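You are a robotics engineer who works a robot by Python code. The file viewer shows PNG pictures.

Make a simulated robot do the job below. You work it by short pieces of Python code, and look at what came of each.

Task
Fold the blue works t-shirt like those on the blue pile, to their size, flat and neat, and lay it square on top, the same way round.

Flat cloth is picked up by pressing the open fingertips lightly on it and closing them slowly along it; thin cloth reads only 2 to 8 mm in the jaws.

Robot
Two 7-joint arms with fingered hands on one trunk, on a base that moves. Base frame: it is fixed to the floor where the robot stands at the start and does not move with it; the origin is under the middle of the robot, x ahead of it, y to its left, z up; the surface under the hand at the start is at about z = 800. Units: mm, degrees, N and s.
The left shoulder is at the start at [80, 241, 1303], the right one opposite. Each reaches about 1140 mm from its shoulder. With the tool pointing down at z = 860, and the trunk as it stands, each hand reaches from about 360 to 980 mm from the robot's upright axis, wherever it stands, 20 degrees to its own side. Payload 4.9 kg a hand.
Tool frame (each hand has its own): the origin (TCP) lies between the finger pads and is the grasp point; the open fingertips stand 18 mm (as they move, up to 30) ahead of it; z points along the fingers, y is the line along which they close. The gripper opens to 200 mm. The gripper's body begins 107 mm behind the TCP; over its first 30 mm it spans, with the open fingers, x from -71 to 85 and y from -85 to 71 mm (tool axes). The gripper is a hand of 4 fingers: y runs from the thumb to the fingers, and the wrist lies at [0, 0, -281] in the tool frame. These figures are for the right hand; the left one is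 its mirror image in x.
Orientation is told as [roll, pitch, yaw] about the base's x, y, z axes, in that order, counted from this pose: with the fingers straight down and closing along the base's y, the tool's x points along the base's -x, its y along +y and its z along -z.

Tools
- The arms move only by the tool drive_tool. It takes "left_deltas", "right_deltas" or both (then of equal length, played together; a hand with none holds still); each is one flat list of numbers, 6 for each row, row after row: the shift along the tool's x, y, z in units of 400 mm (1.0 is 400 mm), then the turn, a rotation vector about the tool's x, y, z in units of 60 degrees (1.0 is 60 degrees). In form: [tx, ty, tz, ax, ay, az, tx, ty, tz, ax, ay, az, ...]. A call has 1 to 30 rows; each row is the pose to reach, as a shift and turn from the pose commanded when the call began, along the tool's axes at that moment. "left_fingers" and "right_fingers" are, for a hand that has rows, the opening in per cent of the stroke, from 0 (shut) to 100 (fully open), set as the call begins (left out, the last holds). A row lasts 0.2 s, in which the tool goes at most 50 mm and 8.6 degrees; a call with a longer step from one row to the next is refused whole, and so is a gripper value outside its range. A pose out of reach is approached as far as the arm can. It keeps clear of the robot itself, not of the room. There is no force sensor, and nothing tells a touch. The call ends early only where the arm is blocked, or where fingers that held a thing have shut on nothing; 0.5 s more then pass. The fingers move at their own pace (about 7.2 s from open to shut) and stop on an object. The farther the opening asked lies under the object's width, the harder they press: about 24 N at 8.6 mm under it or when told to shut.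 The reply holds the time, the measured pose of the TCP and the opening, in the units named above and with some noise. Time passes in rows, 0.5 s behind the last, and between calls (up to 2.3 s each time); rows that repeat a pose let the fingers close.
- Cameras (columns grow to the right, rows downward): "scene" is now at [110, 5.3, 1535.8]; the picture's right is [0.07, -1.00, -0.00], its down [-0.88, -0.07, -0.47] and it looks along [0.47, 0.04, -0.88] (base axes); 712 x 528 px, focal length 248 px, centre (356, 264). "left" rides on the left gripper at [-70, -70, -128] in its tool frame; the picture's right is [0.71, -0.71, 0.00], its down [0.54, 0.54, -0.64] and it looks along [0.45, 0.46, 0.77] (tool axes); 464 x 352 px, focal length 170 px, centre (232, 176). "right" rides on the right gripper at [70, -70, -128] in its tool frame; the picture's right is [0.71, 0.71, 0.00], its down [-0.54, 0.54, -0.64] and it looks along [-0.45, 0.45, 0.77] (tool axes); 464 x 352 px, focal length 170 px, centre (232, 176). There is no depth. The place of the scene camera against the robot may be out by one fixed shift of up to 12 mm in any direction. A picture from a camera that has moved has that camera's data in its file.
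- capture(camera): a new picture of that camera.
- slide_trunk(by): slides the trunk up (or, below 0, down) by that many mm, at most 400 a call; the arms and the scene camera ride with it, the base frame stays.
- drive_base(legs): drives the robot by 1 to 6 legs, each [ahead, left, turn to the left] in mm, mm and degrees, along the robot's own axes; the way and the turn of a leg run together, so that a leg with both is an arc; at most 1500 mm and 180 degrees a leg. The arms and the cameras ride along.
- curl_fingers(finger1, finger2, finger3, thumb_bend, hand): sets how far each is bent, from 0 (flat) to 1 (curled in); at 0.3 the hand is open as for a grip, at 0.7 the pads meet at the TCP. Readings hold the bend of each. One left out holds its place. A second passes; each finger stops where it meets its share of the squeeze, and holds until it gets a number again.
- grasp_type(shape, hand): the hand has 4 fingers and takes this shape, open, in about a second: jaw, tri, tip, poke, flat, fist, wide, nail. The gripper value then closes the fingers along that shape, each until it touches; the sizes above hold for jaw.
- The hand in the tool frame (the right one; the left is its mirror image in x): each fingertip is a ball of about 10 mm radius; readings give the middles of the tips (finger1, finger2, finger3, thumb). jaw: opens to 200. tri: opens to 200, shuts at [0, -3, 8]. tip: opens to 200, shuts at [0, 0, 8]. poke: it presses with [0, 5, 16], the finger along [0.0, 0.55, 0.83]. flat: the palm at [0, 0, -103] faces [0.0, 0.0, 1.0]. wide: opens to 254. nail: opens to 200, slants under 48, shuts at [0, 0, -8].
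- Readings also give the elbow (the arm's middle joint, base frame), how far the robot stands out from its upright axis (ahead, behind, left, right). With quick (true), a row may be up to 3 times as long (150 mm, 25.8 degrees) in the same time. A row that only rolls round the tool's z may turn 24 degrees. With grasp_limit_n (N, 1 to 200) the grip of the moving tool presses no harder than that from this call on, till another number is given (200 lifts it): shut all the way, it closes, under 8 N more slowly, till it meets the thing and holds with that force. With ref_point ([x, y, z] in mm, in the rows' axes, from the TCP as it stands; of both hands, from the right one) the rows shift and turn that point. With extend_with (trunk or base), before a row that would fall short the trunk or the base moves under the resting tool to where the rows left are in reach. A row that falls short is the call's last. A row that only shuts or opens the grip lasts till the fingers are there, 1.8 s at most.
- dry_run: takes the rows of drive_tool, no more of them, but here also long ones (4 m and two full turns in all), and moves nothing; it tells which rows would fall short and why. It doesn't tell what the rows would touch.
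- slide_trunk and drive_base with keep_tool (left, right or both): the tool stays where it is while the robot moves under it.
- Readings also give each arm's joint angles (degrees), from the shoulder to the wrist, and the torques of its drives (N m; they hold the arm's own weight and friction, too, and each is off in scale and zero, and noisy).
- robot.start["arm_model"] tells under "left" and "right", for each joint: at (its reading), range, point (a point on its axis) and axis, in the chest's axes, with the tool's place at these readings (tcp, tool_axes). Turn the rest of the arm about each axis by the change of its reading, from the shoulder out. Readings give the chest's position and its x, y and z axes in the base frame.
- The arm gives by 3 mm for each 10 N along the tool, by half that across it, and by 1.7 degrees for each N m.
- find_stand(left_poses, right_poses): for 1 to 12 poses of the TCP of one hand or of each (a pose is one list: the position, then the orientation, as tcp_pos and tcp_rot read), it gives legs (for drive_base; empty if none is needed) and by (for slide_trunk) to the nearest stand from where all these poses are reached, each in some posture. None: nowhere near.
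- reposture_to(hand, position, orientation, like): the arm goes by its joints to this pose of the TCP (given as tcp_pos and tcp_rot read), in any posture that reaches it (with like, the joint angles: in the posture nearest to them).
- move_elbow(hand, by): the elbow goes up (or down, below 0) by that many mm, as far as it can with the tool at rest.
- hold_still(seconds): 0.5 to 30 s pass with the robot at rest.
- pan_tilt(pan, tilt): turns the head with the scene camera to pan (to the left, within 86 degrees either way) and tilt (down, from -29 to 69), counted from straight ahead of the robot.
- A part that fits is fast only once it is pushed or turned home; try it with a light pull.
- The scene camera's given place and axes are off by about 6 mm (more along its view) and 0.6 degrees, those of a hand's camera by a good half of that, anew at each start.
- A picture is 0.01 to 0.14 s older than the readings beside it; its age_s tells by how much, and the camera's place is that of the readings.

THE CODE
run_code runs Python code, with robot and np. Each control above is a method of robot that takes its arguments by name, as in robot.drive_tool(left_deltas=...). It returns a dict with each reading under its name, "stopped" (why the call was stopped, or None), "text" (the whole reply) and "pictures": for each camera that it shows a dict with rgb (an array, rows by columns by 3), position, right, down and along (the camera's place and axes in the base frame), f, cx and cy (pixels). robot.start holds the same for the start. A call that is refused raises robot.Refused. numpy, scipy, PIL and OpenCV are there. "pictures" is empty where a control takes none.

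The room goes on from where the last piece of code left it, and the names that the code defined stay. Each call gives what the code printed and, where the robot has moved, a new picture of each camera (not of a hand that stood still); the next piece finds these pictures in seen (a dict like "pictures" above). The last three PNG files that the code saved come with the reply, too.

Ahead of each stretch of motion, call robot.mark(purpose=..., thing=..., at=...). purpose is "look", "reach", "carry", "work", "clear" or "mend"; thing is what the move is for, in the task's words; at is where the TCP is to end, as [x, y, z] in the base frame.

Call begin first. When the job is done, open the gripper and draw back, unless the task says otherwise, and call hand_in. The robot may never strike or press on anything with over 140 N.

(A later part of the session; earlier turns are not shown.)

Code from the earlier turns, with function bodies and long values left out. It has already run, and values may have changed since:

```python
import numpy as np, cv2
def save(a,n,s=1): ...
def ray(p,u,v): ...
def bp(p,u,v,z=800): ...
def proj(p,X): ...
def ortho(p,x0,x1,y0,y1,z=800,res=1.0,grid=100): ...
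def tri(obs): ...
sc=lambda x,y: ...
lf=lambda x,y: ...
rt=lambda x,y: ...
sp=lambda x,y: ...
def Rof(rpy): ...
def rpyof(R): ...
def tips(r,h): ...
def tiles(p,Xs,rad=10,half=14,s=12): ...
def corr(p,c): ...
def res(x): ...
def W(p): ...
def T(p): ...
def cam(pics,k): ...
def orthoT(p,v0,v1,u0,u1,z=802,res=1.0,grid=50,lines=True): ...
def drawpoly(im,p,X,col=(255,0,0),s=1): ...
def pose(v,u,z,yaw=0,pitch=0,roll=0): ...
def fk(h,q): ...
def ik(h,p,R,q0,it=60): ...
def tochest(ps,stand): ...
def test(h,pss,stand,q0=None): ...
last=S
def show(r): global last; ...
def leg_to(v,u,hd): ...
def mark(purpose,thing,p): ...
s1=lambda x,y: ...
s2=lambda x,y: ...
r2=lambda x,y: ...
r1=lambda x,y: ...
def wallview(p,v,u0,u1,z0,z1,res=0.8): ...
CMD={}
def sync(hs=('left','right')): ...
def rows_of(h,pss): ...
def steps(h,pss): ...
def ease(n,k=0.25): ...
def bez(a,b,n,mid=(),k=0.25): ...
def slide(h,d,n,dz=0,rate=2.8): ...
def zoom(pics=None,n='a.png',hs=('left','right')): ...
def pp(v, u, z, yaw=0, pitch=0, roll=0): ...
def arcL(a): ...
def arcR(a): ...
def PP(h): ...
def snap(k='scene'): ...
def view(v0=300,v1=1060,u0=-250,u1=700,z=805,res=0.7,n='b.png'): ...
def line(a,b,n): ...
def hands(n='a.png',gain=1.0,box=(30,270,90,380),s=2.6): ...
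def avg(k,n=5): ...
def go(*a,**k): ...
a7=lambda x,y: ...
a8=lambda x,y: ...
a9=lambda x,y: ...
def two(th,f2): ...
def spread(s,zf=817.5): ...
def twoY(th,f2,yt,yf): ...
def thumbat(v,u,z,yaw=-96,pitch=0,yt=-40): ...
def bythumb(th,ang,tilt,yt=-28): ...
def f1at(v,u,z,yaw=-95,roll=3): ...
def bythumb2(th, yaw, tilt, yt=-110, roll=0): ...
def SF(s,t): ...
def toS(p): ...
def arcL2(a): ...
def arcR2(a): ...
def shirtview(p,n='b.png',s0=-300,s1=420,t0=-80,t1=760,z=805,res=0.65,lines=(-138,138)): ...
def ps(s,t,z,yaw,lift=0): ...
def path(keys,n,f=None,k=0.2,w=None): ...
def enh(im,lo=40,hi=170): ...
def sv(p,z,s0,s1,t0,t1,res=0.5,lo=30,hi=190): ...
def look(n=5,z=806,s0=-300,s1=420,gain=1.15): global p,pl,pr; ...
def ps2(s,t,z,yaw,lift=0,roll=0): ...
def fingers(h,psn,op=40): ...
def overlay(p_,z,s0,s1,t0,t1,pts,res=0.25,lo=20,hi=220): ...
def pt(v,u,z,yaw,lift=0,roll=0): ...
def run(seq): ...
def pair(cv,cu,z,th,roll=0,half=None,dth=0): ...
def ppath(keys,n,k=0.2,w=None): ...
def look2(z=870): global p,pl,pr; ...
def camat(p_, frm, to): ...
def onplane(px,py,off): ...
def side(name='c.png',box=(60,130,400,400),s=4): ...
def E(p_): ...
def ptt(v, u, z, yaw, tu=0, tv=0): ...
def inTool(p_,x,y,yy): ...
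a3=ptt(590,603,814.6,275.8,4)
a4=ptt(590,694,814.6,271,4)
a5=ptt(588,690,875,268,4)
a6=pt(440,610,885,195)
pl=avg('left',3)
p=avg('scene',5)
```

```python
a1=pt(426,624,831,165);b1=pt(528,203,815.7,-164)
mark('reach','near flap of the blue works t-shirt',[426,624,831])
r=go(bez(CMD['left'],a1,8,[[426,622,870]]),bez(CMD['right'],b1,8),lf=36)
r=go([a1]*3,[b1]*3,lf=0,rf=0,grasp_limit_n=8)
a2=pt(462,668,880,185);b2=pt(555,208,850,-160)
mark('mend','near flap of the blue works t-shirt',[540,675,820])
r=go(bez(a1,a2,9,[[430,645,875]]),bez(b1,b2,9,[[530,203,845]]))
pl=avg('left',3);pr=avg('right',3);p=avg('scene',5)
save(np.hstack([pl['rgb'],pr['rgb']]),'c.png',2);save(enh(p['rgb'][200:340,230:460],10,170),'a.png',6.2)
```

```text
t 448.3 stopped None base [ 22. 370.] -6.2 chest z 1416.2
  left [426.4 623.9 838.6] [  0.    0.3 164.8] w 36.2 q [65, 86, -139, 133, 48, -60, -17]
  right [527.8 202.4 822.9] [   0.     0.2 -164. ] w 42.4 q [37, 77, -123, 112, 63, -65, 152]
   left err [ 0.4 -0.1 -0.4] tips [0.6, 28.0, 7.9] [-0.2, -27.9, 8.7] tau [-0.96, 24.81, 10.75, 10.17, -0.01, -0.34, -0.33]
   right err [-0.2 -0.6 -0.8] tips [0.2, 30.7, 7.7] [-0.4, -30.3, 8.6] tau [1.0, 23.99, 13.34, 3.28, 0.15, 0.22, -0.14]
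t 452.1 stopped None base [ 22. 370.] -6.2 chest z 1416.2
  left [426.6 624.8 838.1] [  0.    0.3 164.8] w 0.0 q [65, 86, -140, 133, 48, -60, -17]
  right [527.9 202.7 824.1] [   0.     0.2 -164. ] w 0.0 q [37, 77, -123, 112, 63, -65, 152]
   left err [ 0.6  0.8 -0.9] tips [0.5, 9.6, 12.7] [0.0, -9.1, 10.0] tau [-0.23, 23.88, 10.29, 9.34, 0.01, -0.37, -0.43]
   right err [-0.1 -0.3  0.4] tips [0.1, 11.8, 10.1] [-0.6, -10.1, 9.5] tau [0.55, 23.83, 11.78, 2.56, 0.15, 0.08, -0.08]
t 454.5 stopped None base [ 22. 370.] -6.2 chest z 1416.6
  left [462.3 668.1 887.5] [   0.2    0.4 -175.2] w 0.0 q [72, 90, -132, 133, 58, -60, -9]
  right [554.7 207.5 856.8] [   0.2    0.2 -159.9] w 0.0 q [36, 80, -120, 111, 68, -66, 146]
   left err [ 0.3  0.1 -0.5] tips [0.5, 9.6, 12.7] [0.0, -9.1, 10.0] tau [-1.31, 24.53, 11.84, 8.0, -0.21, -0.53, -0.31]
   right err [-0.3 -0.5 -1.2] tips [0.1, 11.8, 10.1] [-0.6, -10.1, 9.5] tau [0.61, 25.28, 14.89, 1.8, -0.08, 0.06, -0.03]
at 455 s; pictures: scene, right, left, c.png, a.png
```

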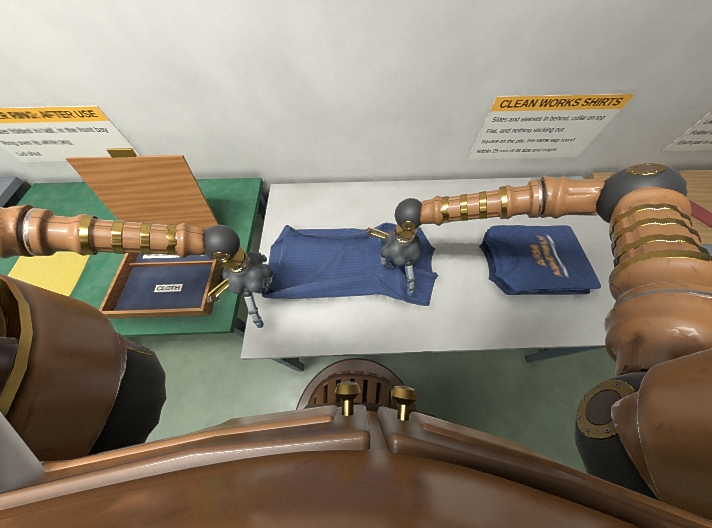

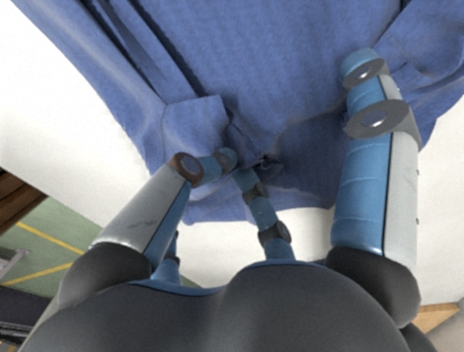

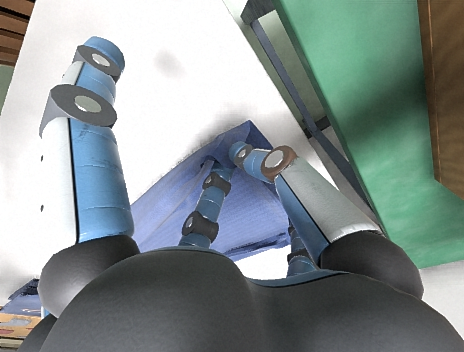

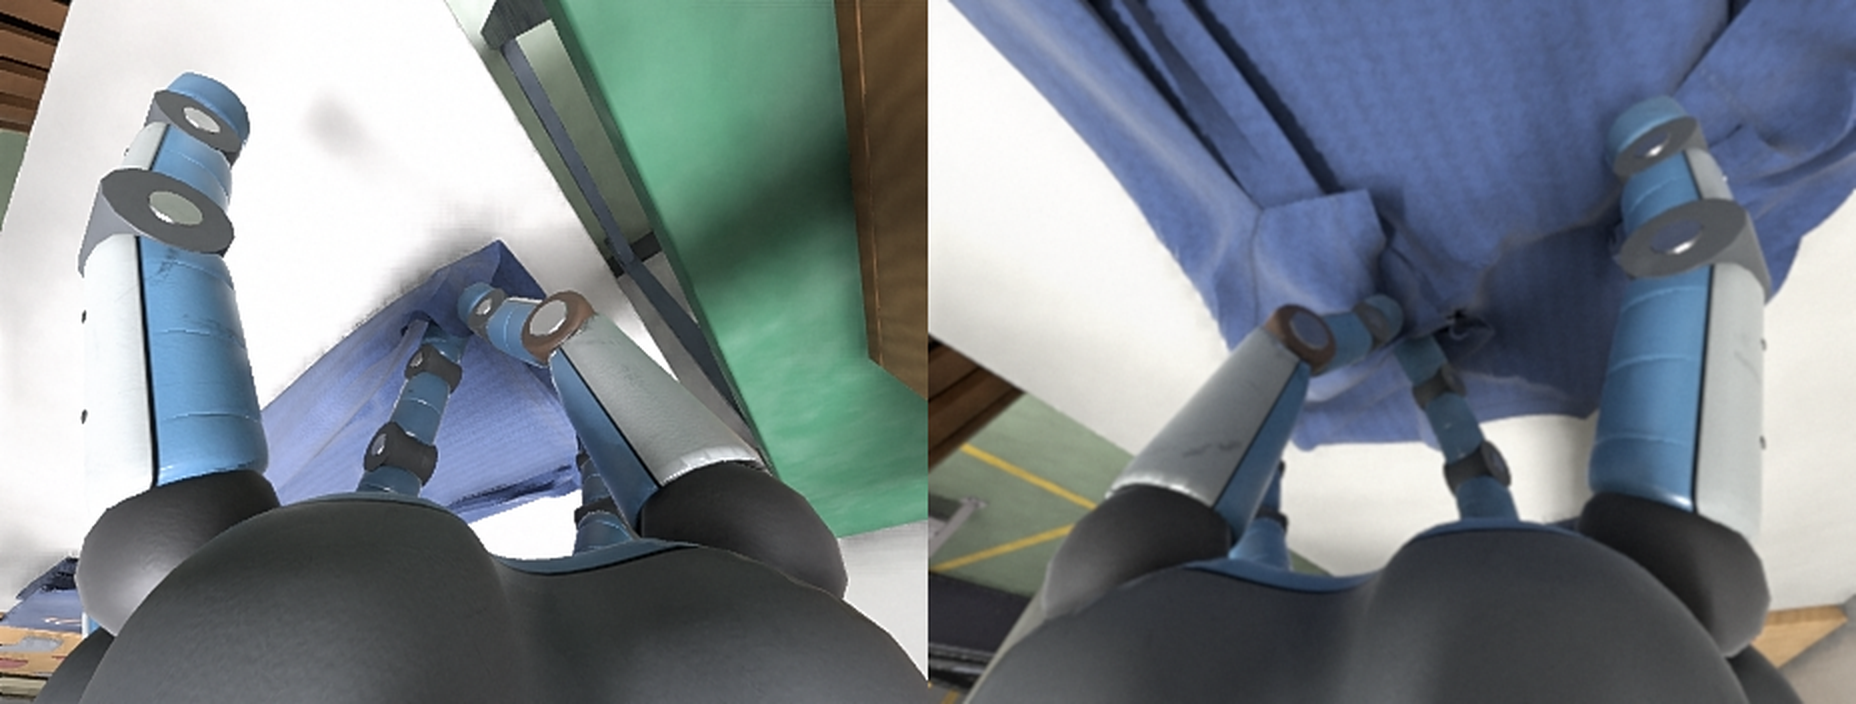

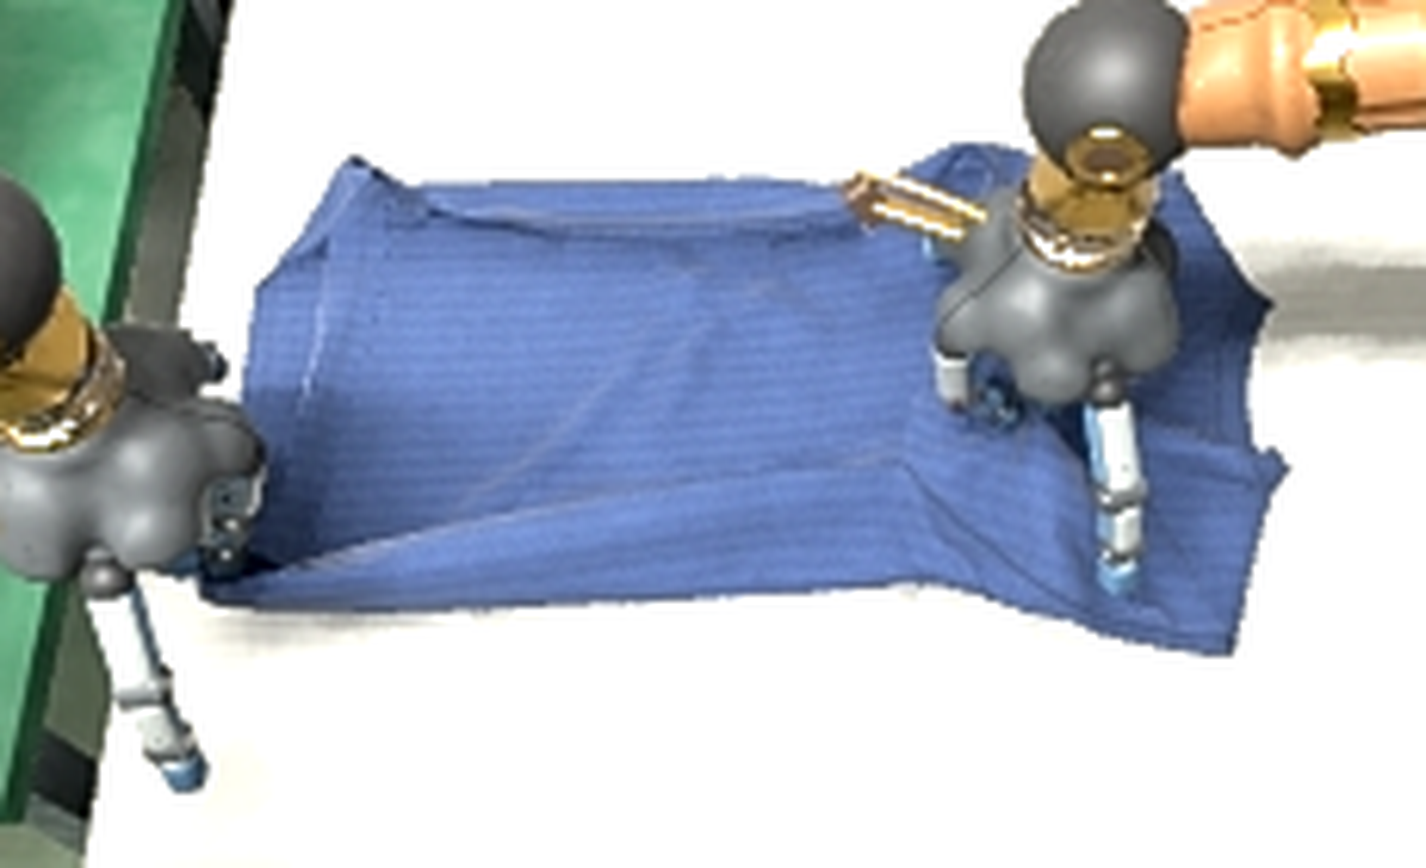

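```python
save(orthoT(E(p),330,830,-50,750,z=806,res=0.6),'b.png');save(enh(pr['rgb'][20:260,100:440],20,170),'a.png',4);save(enh(pl['rgb'][100:260,130:330],20,200),'c.png',6)
```

```text
at 455 s; pictures: b.png, a.png, c.png
```

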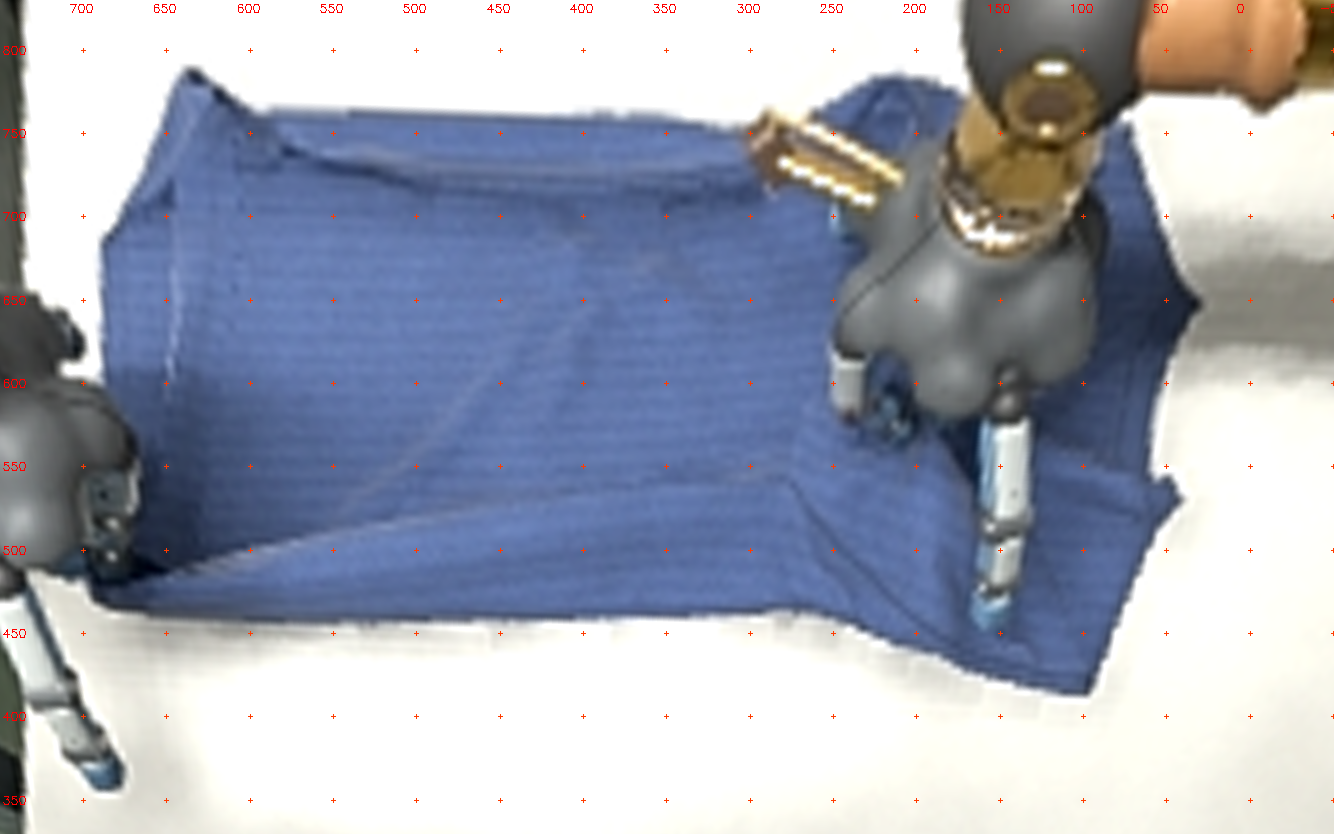

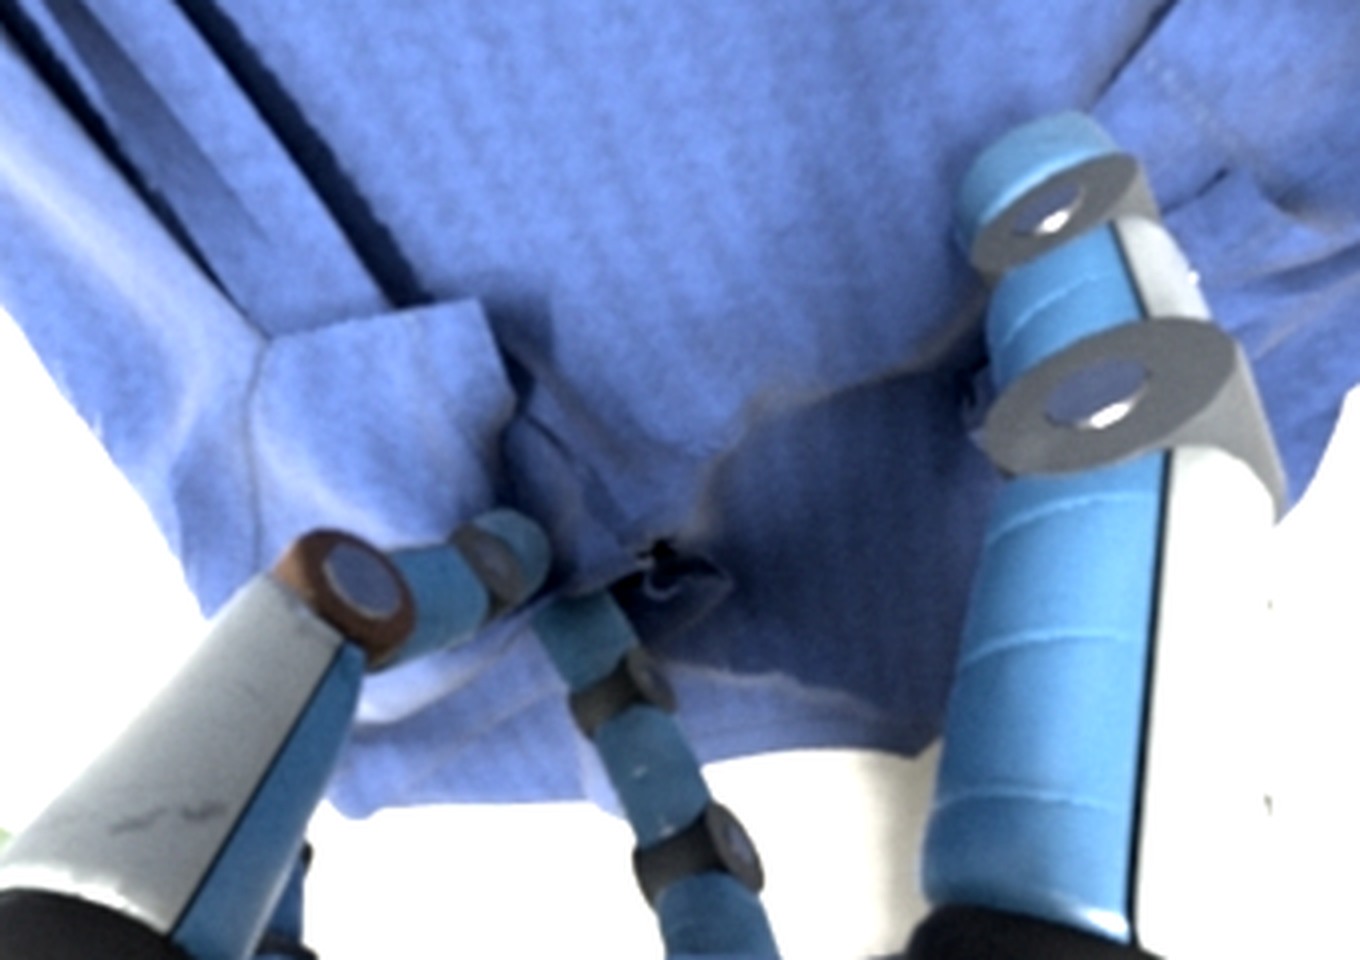

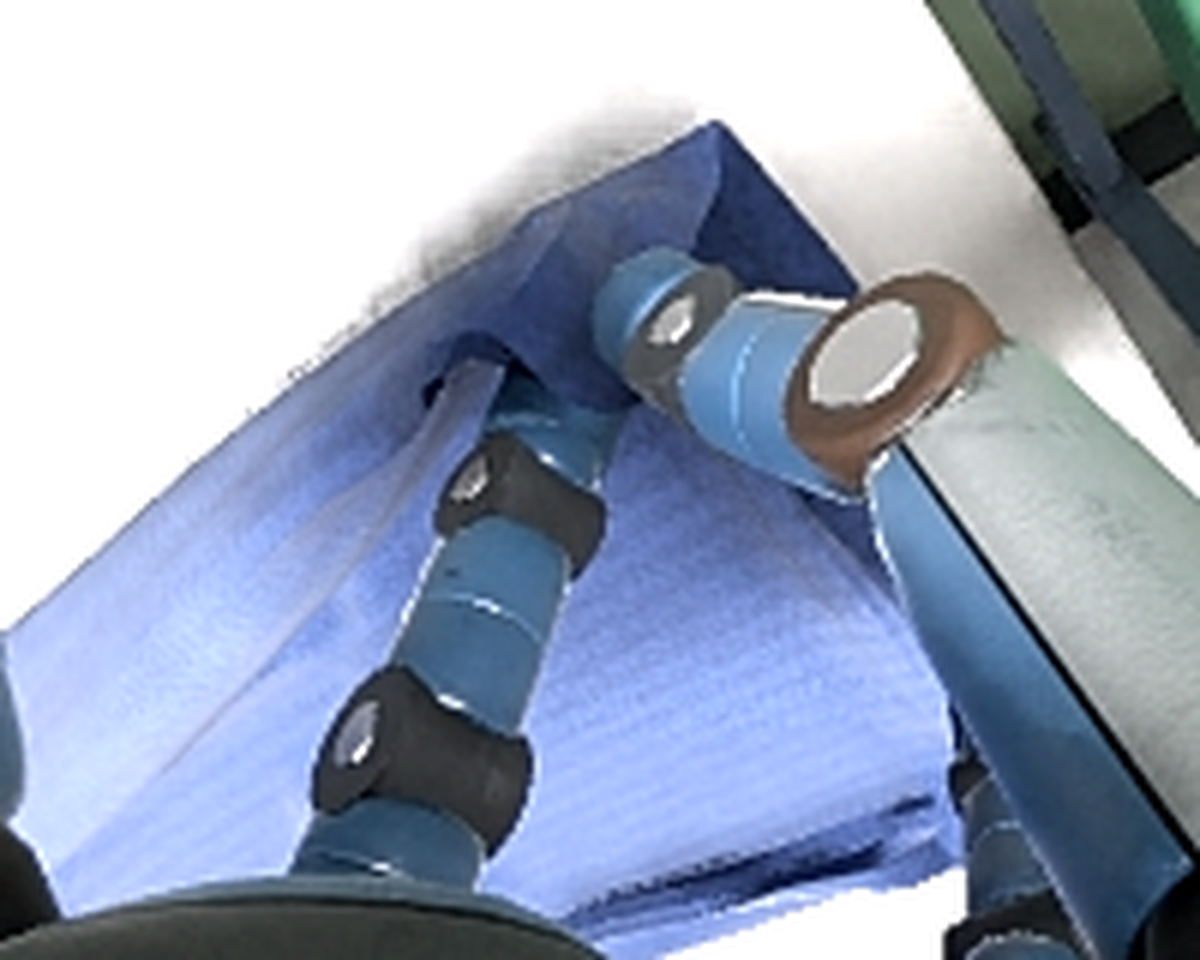

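```python
b3=pt(532,202,817.5,-164)
mark('mend','near sleeve of the blue works t-shirt',[532,202,817])
r=go(None,bez(CMD['right'],b3,6,[[540,203,835]]))
r=go(None,[b3]*11,rf=100)
b4=pt(465,185,850,-168)
r=go(None,bez(b3,b4,7,[[528,202,855]]),rf=125)
pr=avg('right',3);p=avg('scene',5)
save(orthoT(E(p),330,830,-50,750,z=806,res=0.6),'b.png');save(enh(pr['rgb'][0:260,60:440],20,170),'a.png',3.6)
```

```text
t 456.2 stopped None base [ 22. 370.] -6.2 chest z 1416.3
  left [462.  668.1 887.4] [   0.2    0.4 -175.2] w 0.0 q [72, 90, -132, 133, 58, -60, -9]
  right [531.8 201.9 824.7] [   0.     0.  -163.8] w 0.0 q [37, 77, -123, 111, 64, -65, 151]
   left err [ 0.   0.1 -0.6] tips [0.5, 9.6, 12.7] [0.0, -9.1, 10.0] tau [-0.45, 25.1, 11.57, 8.53, -0.08, -0.46, -0.33]
   right err [-0.2 -0.1 -0.8] tips [0.1, 11.8, 10.1] [-0.6, -10.1, 9.5] tau [1.55, 24.48, 12.38, 2.28, 0.07, -0.11, 0.03]
t 459.3 stopped None base [ 22. 370.] -6.2 chest z 1416.3
  left [462.1 668.1 887.5] [   0.2    0.4 -175.2] w 0.0 q [72, 90, -132, 133, 58, -60, -9]
  right [532.  201.6 824.5] [ 0.000e+00 -1.000e-01 -1.638e+02] w 83.3 q [37, 77, -123, 111, 64, -65, 151]
   left err [ 0.1  0.1 -0.5] tips [0.5, 9.6, 12.7] [0.0, -9.1, 10.0] tau [-0.66, 25.32, 11.82, 8.82, 0.02, -0.36, -0.31]
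   right err [-0.  -0.4 -1. ] tips [0.4, 47.6, 8.1] [-0.1, -53.2, 8.2] tau [0.34, 24.9, 14.03, 2.74, -0.04, 0.1, 0.01]
t 461.2 stopped None base [ 22. 370.] -6.2 chest z 1416.5
  left [462.1 667.9 887.5] [   0.2    0.4 -175.2] w 0.0 q [72, 90, -132, 133, 58, -60, -9]
  right [464.7 184.4 856.6] [-2.000e-01  1.000e-01 -1.678e+02] w 124.8 q [49, 70, -120, 124, 56, -78, 155]
   left err [ 0.1 -0.1 -0.5] tips [0.5, 9.6, 12.7] [0.0, -9.1, 10.0] tau [-0.85, 24.85, 11.8, 8.79, -0.14, -0.36, -0.4]
   right err [-0.3 -0.6 -1.4] tips [-0.1, 71.2, 7.5] [-0.3, -72.0, 8.7] tau [-0.11, 20.8, 13.24, 5.68, -0.15, 0.25, 0.02]
at 461 s; pictures: scene, right, b.png, a.png
```

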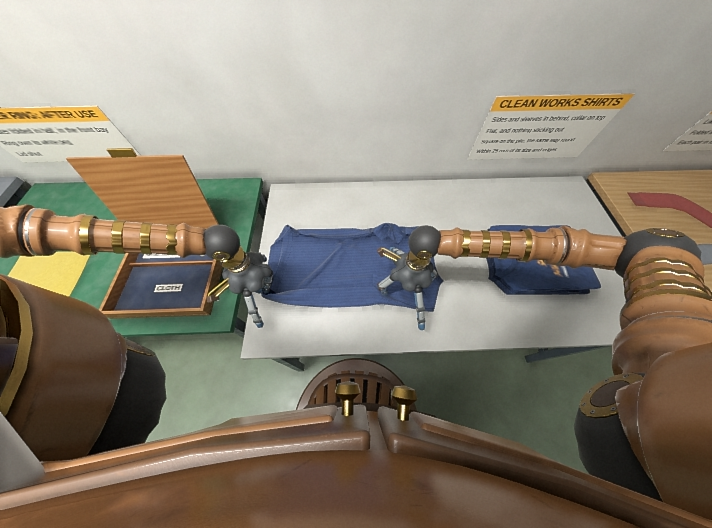

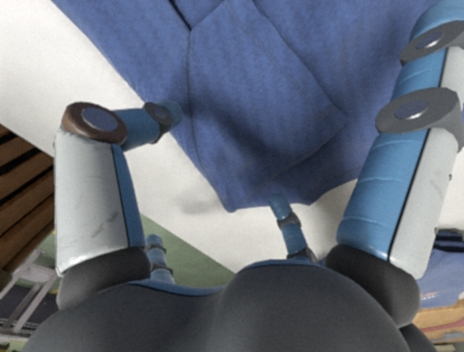

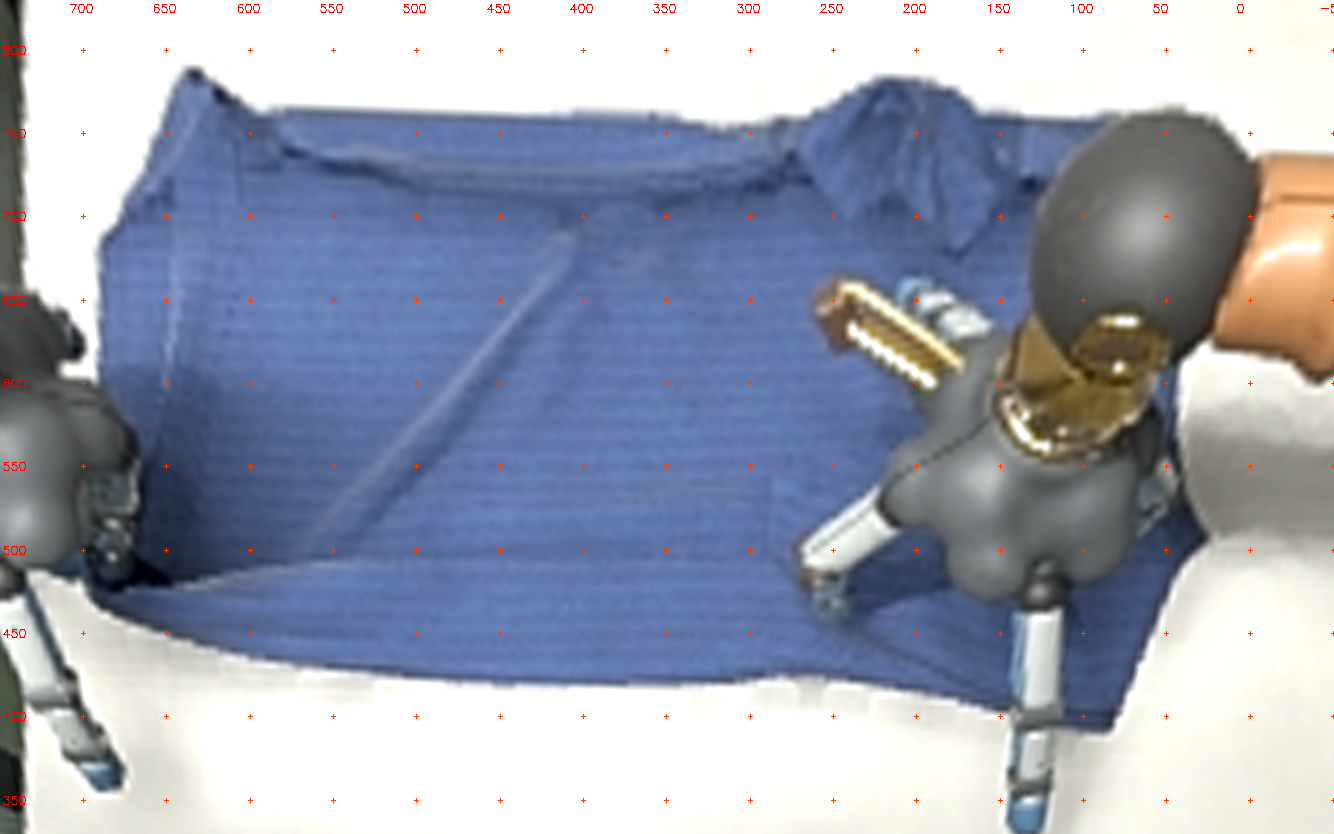

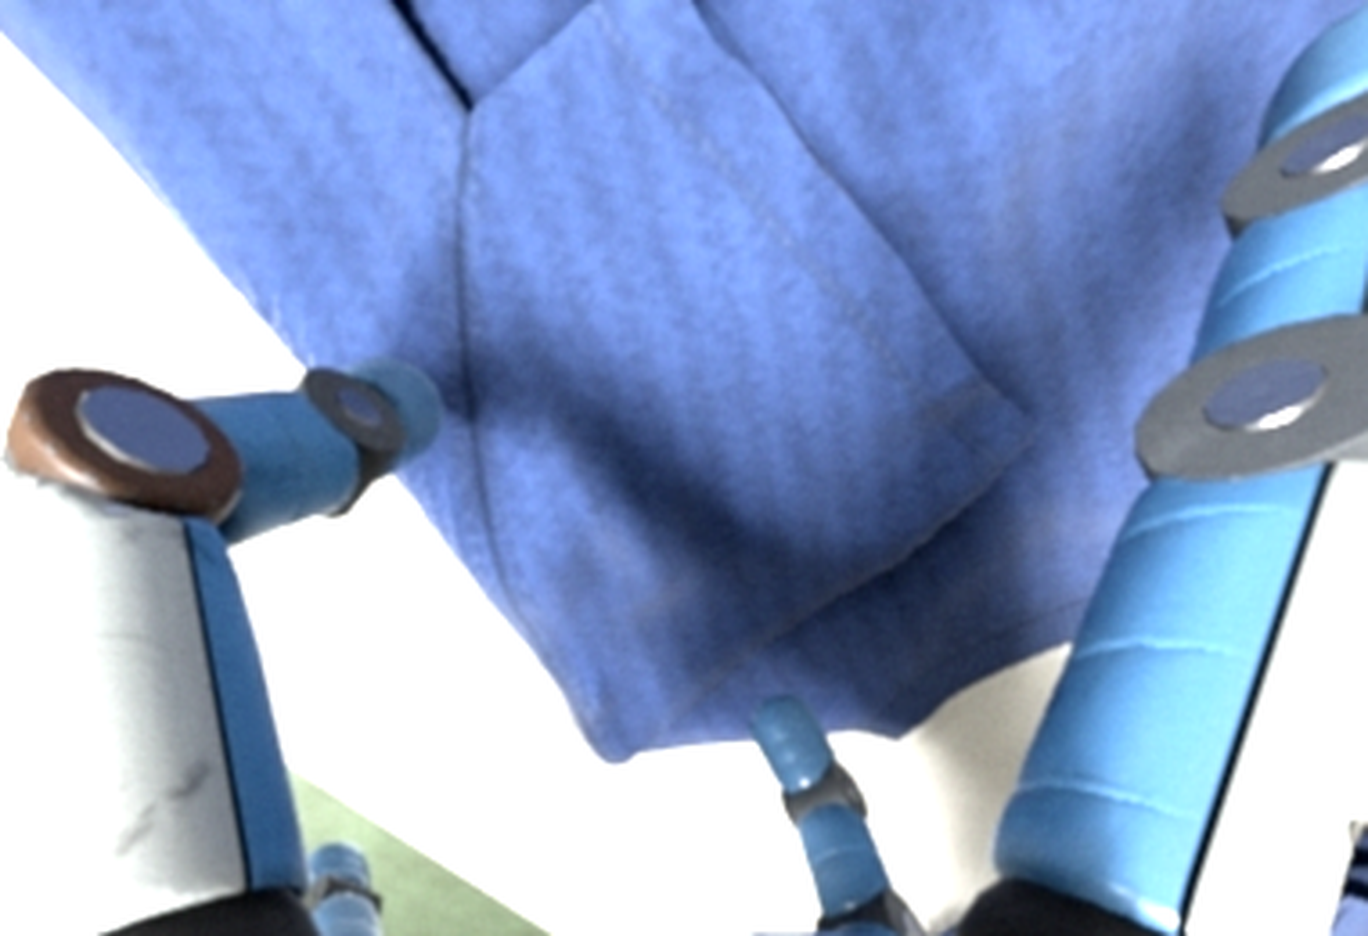

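```python
q=dict(pr);q['rgb']=enh(pr['rgb'],20,170);save(orthoT(q,370,700,0,350,z=806,res=0.35),'a.png')
for x,y in ((1030,415),(690,0),(470,108),(612,762),(900,738)): print(T(bp(pr,60+x/3.6,y/3.6,805.5)).round(1))
```

```text
[580.9 152.  805.5]
[539.4 279.9 805.5]
[490.7 291.9 805.5]
[392.3  87.7 805.5]
[506.4  32.7 805.5]
at 461 s; pictures: a.png
```

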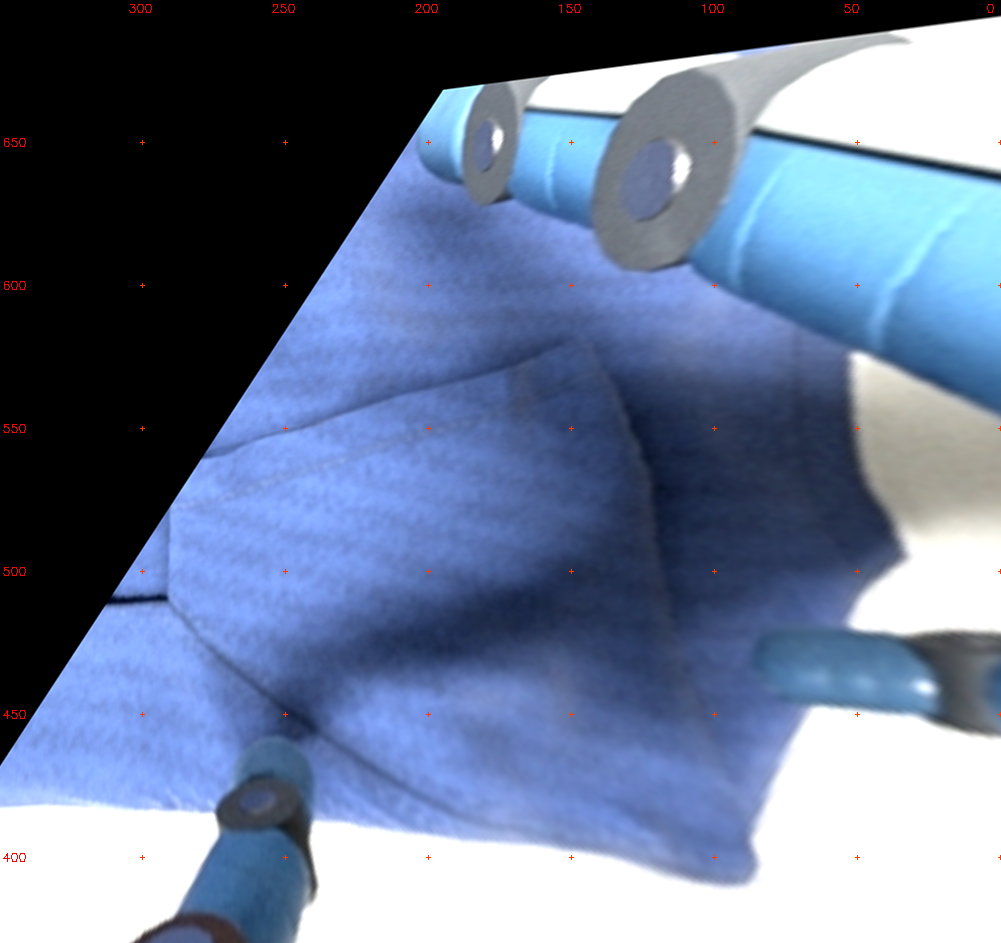

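```python
b5=pt(536,212,817,-163)
mark('mend','near flap of the blue works t-shirt',[630,245,817])
r=go(None,bez(CMD['right'],b5,9,[[535,210,860]]),rf=90)
b6=pt(630,245,817,-148);a3=pt(536,676,842,200)
r=go(bez(CMD['left'],a3,14,[[510,676,872]]),bez(b5,b6,14))
pl=avg('left',3);pr=avg('right',3);p=avg('scene',5)
save(orthoT(E(p),330,830,-50,750,z=806,res=0.6),'b.png');save(np.hstack([pl['rgb'],pr['rgb']]),'c.png',2)
```

```text
t 463.3 stopped None base [ 22. 370.] -6.2 chest z 1416.4
  left [462.1 668.1 887.4] [   0.2    0.4 -175.2] w 0.0 q [72, 90, -132, 133, 58, -60, -9]
  right [535.7 211.7 823.7] [ 2.000e-01  1.000e-01 -1.632e+02] w 89.8 q [41, 68, -116, 110, 59, -75, 146]
   left err [ 0.1  0.1 -0.6] tips [0.5, 9.6, 12.7] [0.0, -9.1, 10.0] tau [-1.07, 24.79, 11.76, 8.79, 0.06, -0.32, -0.37]
   right err [-0.3 -0.3 -1.3] tips [-0.4, 54.6, 8.3] [0.3, -55.0, 8.3] tau [0.49, 22.89, 14.15, 4.71, -0.08, 0.35, -0.01]
t 466.7 stopped None base [ 22. 370.] -6.2 chest z 1415.5
  left [536.4 675.8 849.8] [ 1.000e-01  0.000e+00 -1.604e+02] w 0.0 q [69, 85, -128, 120, 63, -61, -4]
  right [629.9 244.3 824.3] [ 3.000e-01  1.000e-01 -1.482e+02] w 89.3 q [30, 70, -111, 95, 67, -72, 124]
   left err [ 0.4 -0.2 -0.2] tips [0.5, 9.6, 12.7] [0.0, -9.1, 10.0] tau [-0.5, 26.78, 13.51, 8.1, -0.06, -0.3, -0.36]
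   right err [-0.1 -0.7 -0.7] tips [-0.4, 54.5, 8.9] [0.3, -55.0, 8.3] tau [1.02, 27.04, 15.63, 2.51, -0.2, 0.22, -0.13]
at 467 s; pictures: scene, right, left, b.png, c.png
```

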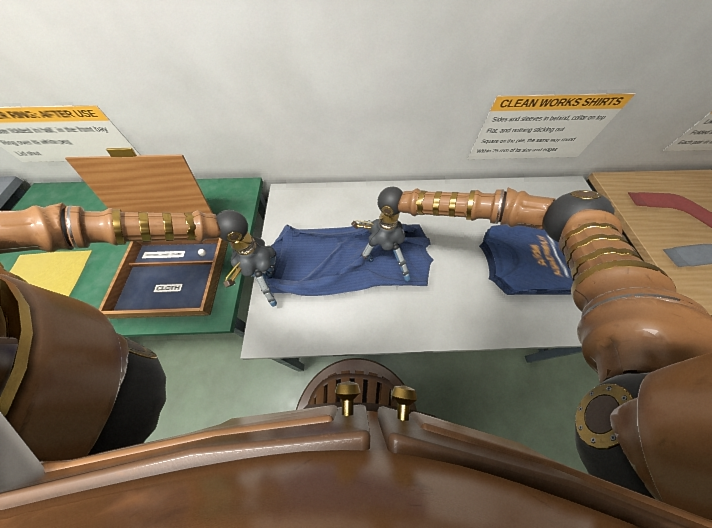

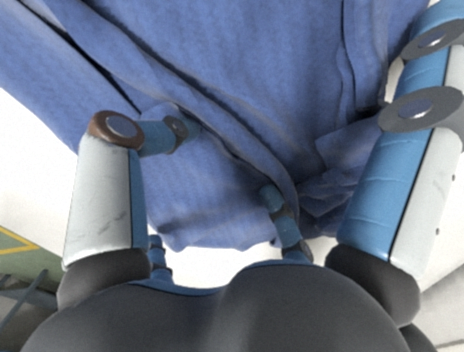

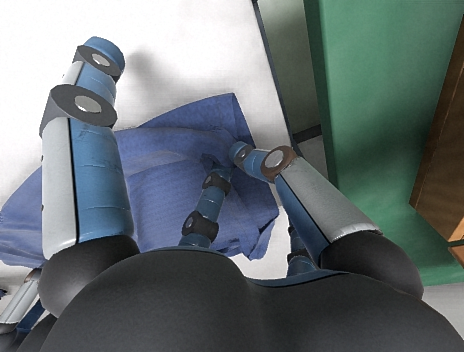

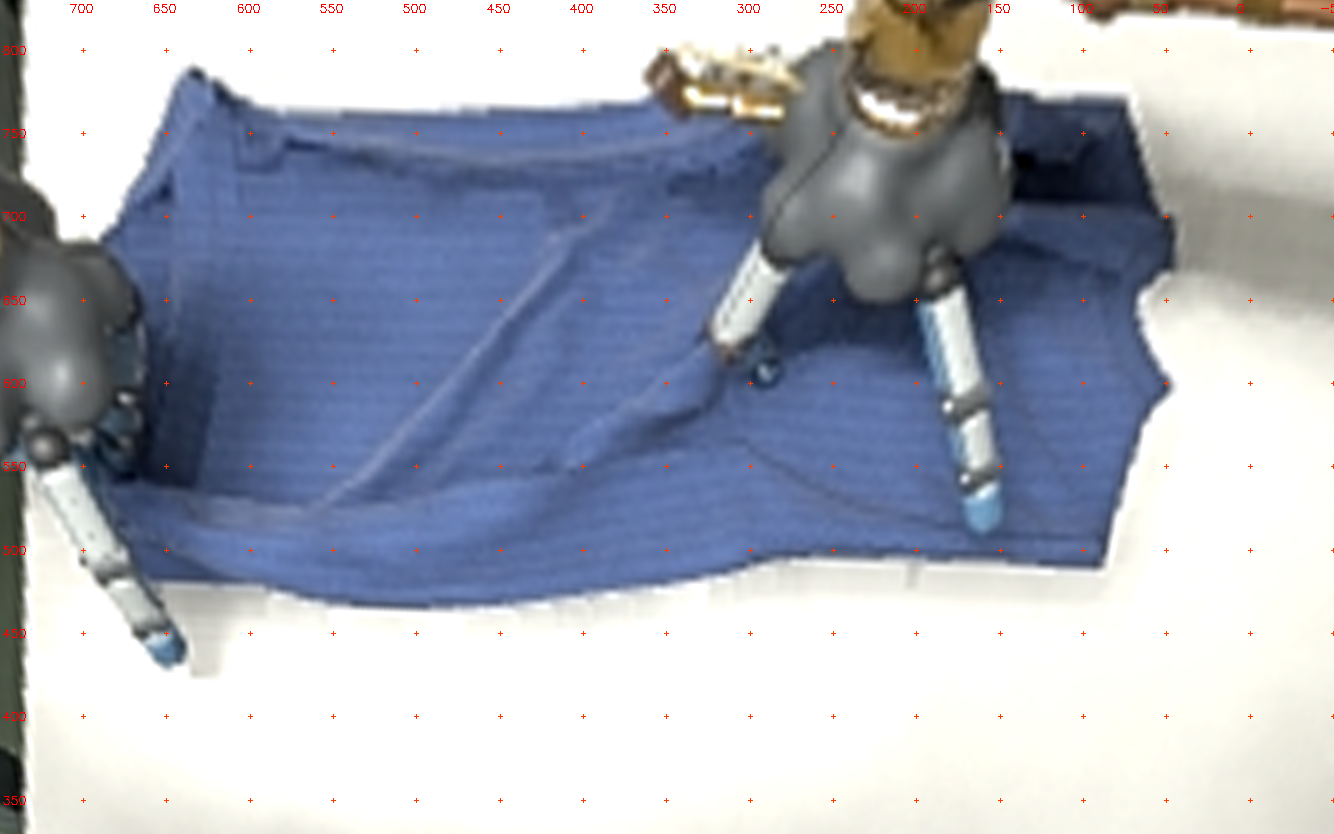

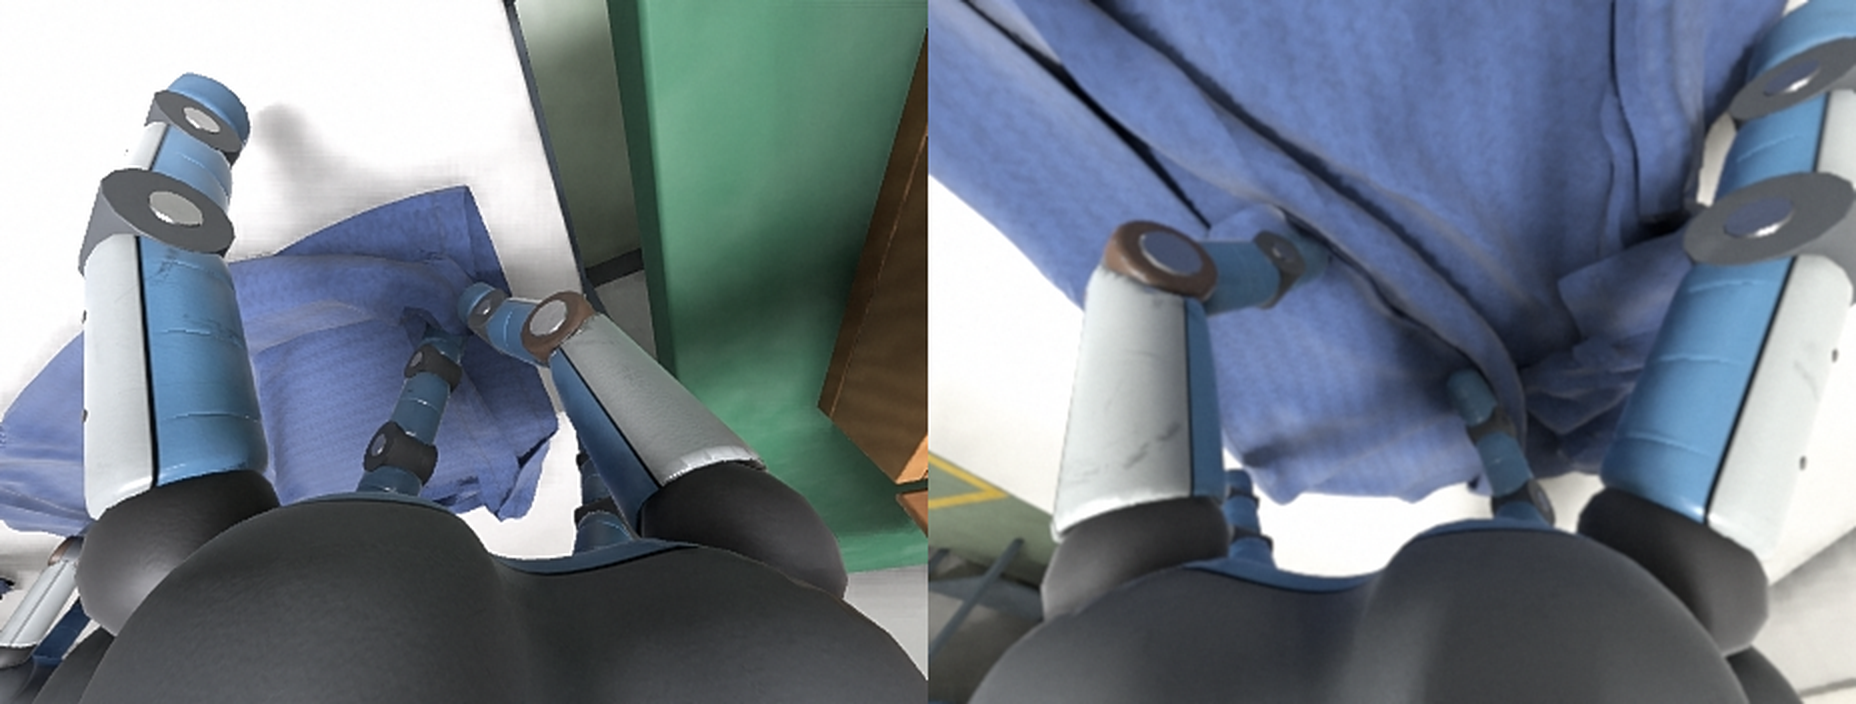

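```python
b7=pt(531,209,817,-163.5)
mark('mend','near sleeve of the blue works t-shirt',[531,209,817])
r=go(None,bez(b6,b7,13))
pl=avg('left',3);pr=avg('right',3);p=avg('scene',5)
save(orthoT(E(p),330,830,-50,750,z=806,res=0.6),'b.png');save(enh(pr['rgb'][0:260,60:440],20,170),'a.png',3.6)
```

```text
t 469.6 stopped None base [ 22. 370.] -6.2 chest z 1417.1
  left [536.4 675.8 849.7] [ 1.000e-01  0.000e+00 -1.604e+02] w 0.0 q [69, 85, -128, 120, 63, -61, -4]
  right [531.2 208.9 824.3] [-1.000e-01  1.000e-01 -1.636e+02] w 91.0 q [42, 68, -117, 111, 59, -74, 146]
   left err [ 0.4 -0.2 -0.3] tips [0.5, 9.6, 12.7] [0.0, -9.1, 10.0] tau [-0.99, 26.18, 13.88, 7.88, -0.01, -0.47, -0.38]
   right err [ 0.2 -0.1 -0.7] tips [0.8, 54.5, 8.5] [0.3, -55.0, 8.3] tau [0.2, 23.18, 14.17, 4.36, 0.05, 0.04, -0.05]
at 470 s; pictures: scene, right, b.png, a.png
```

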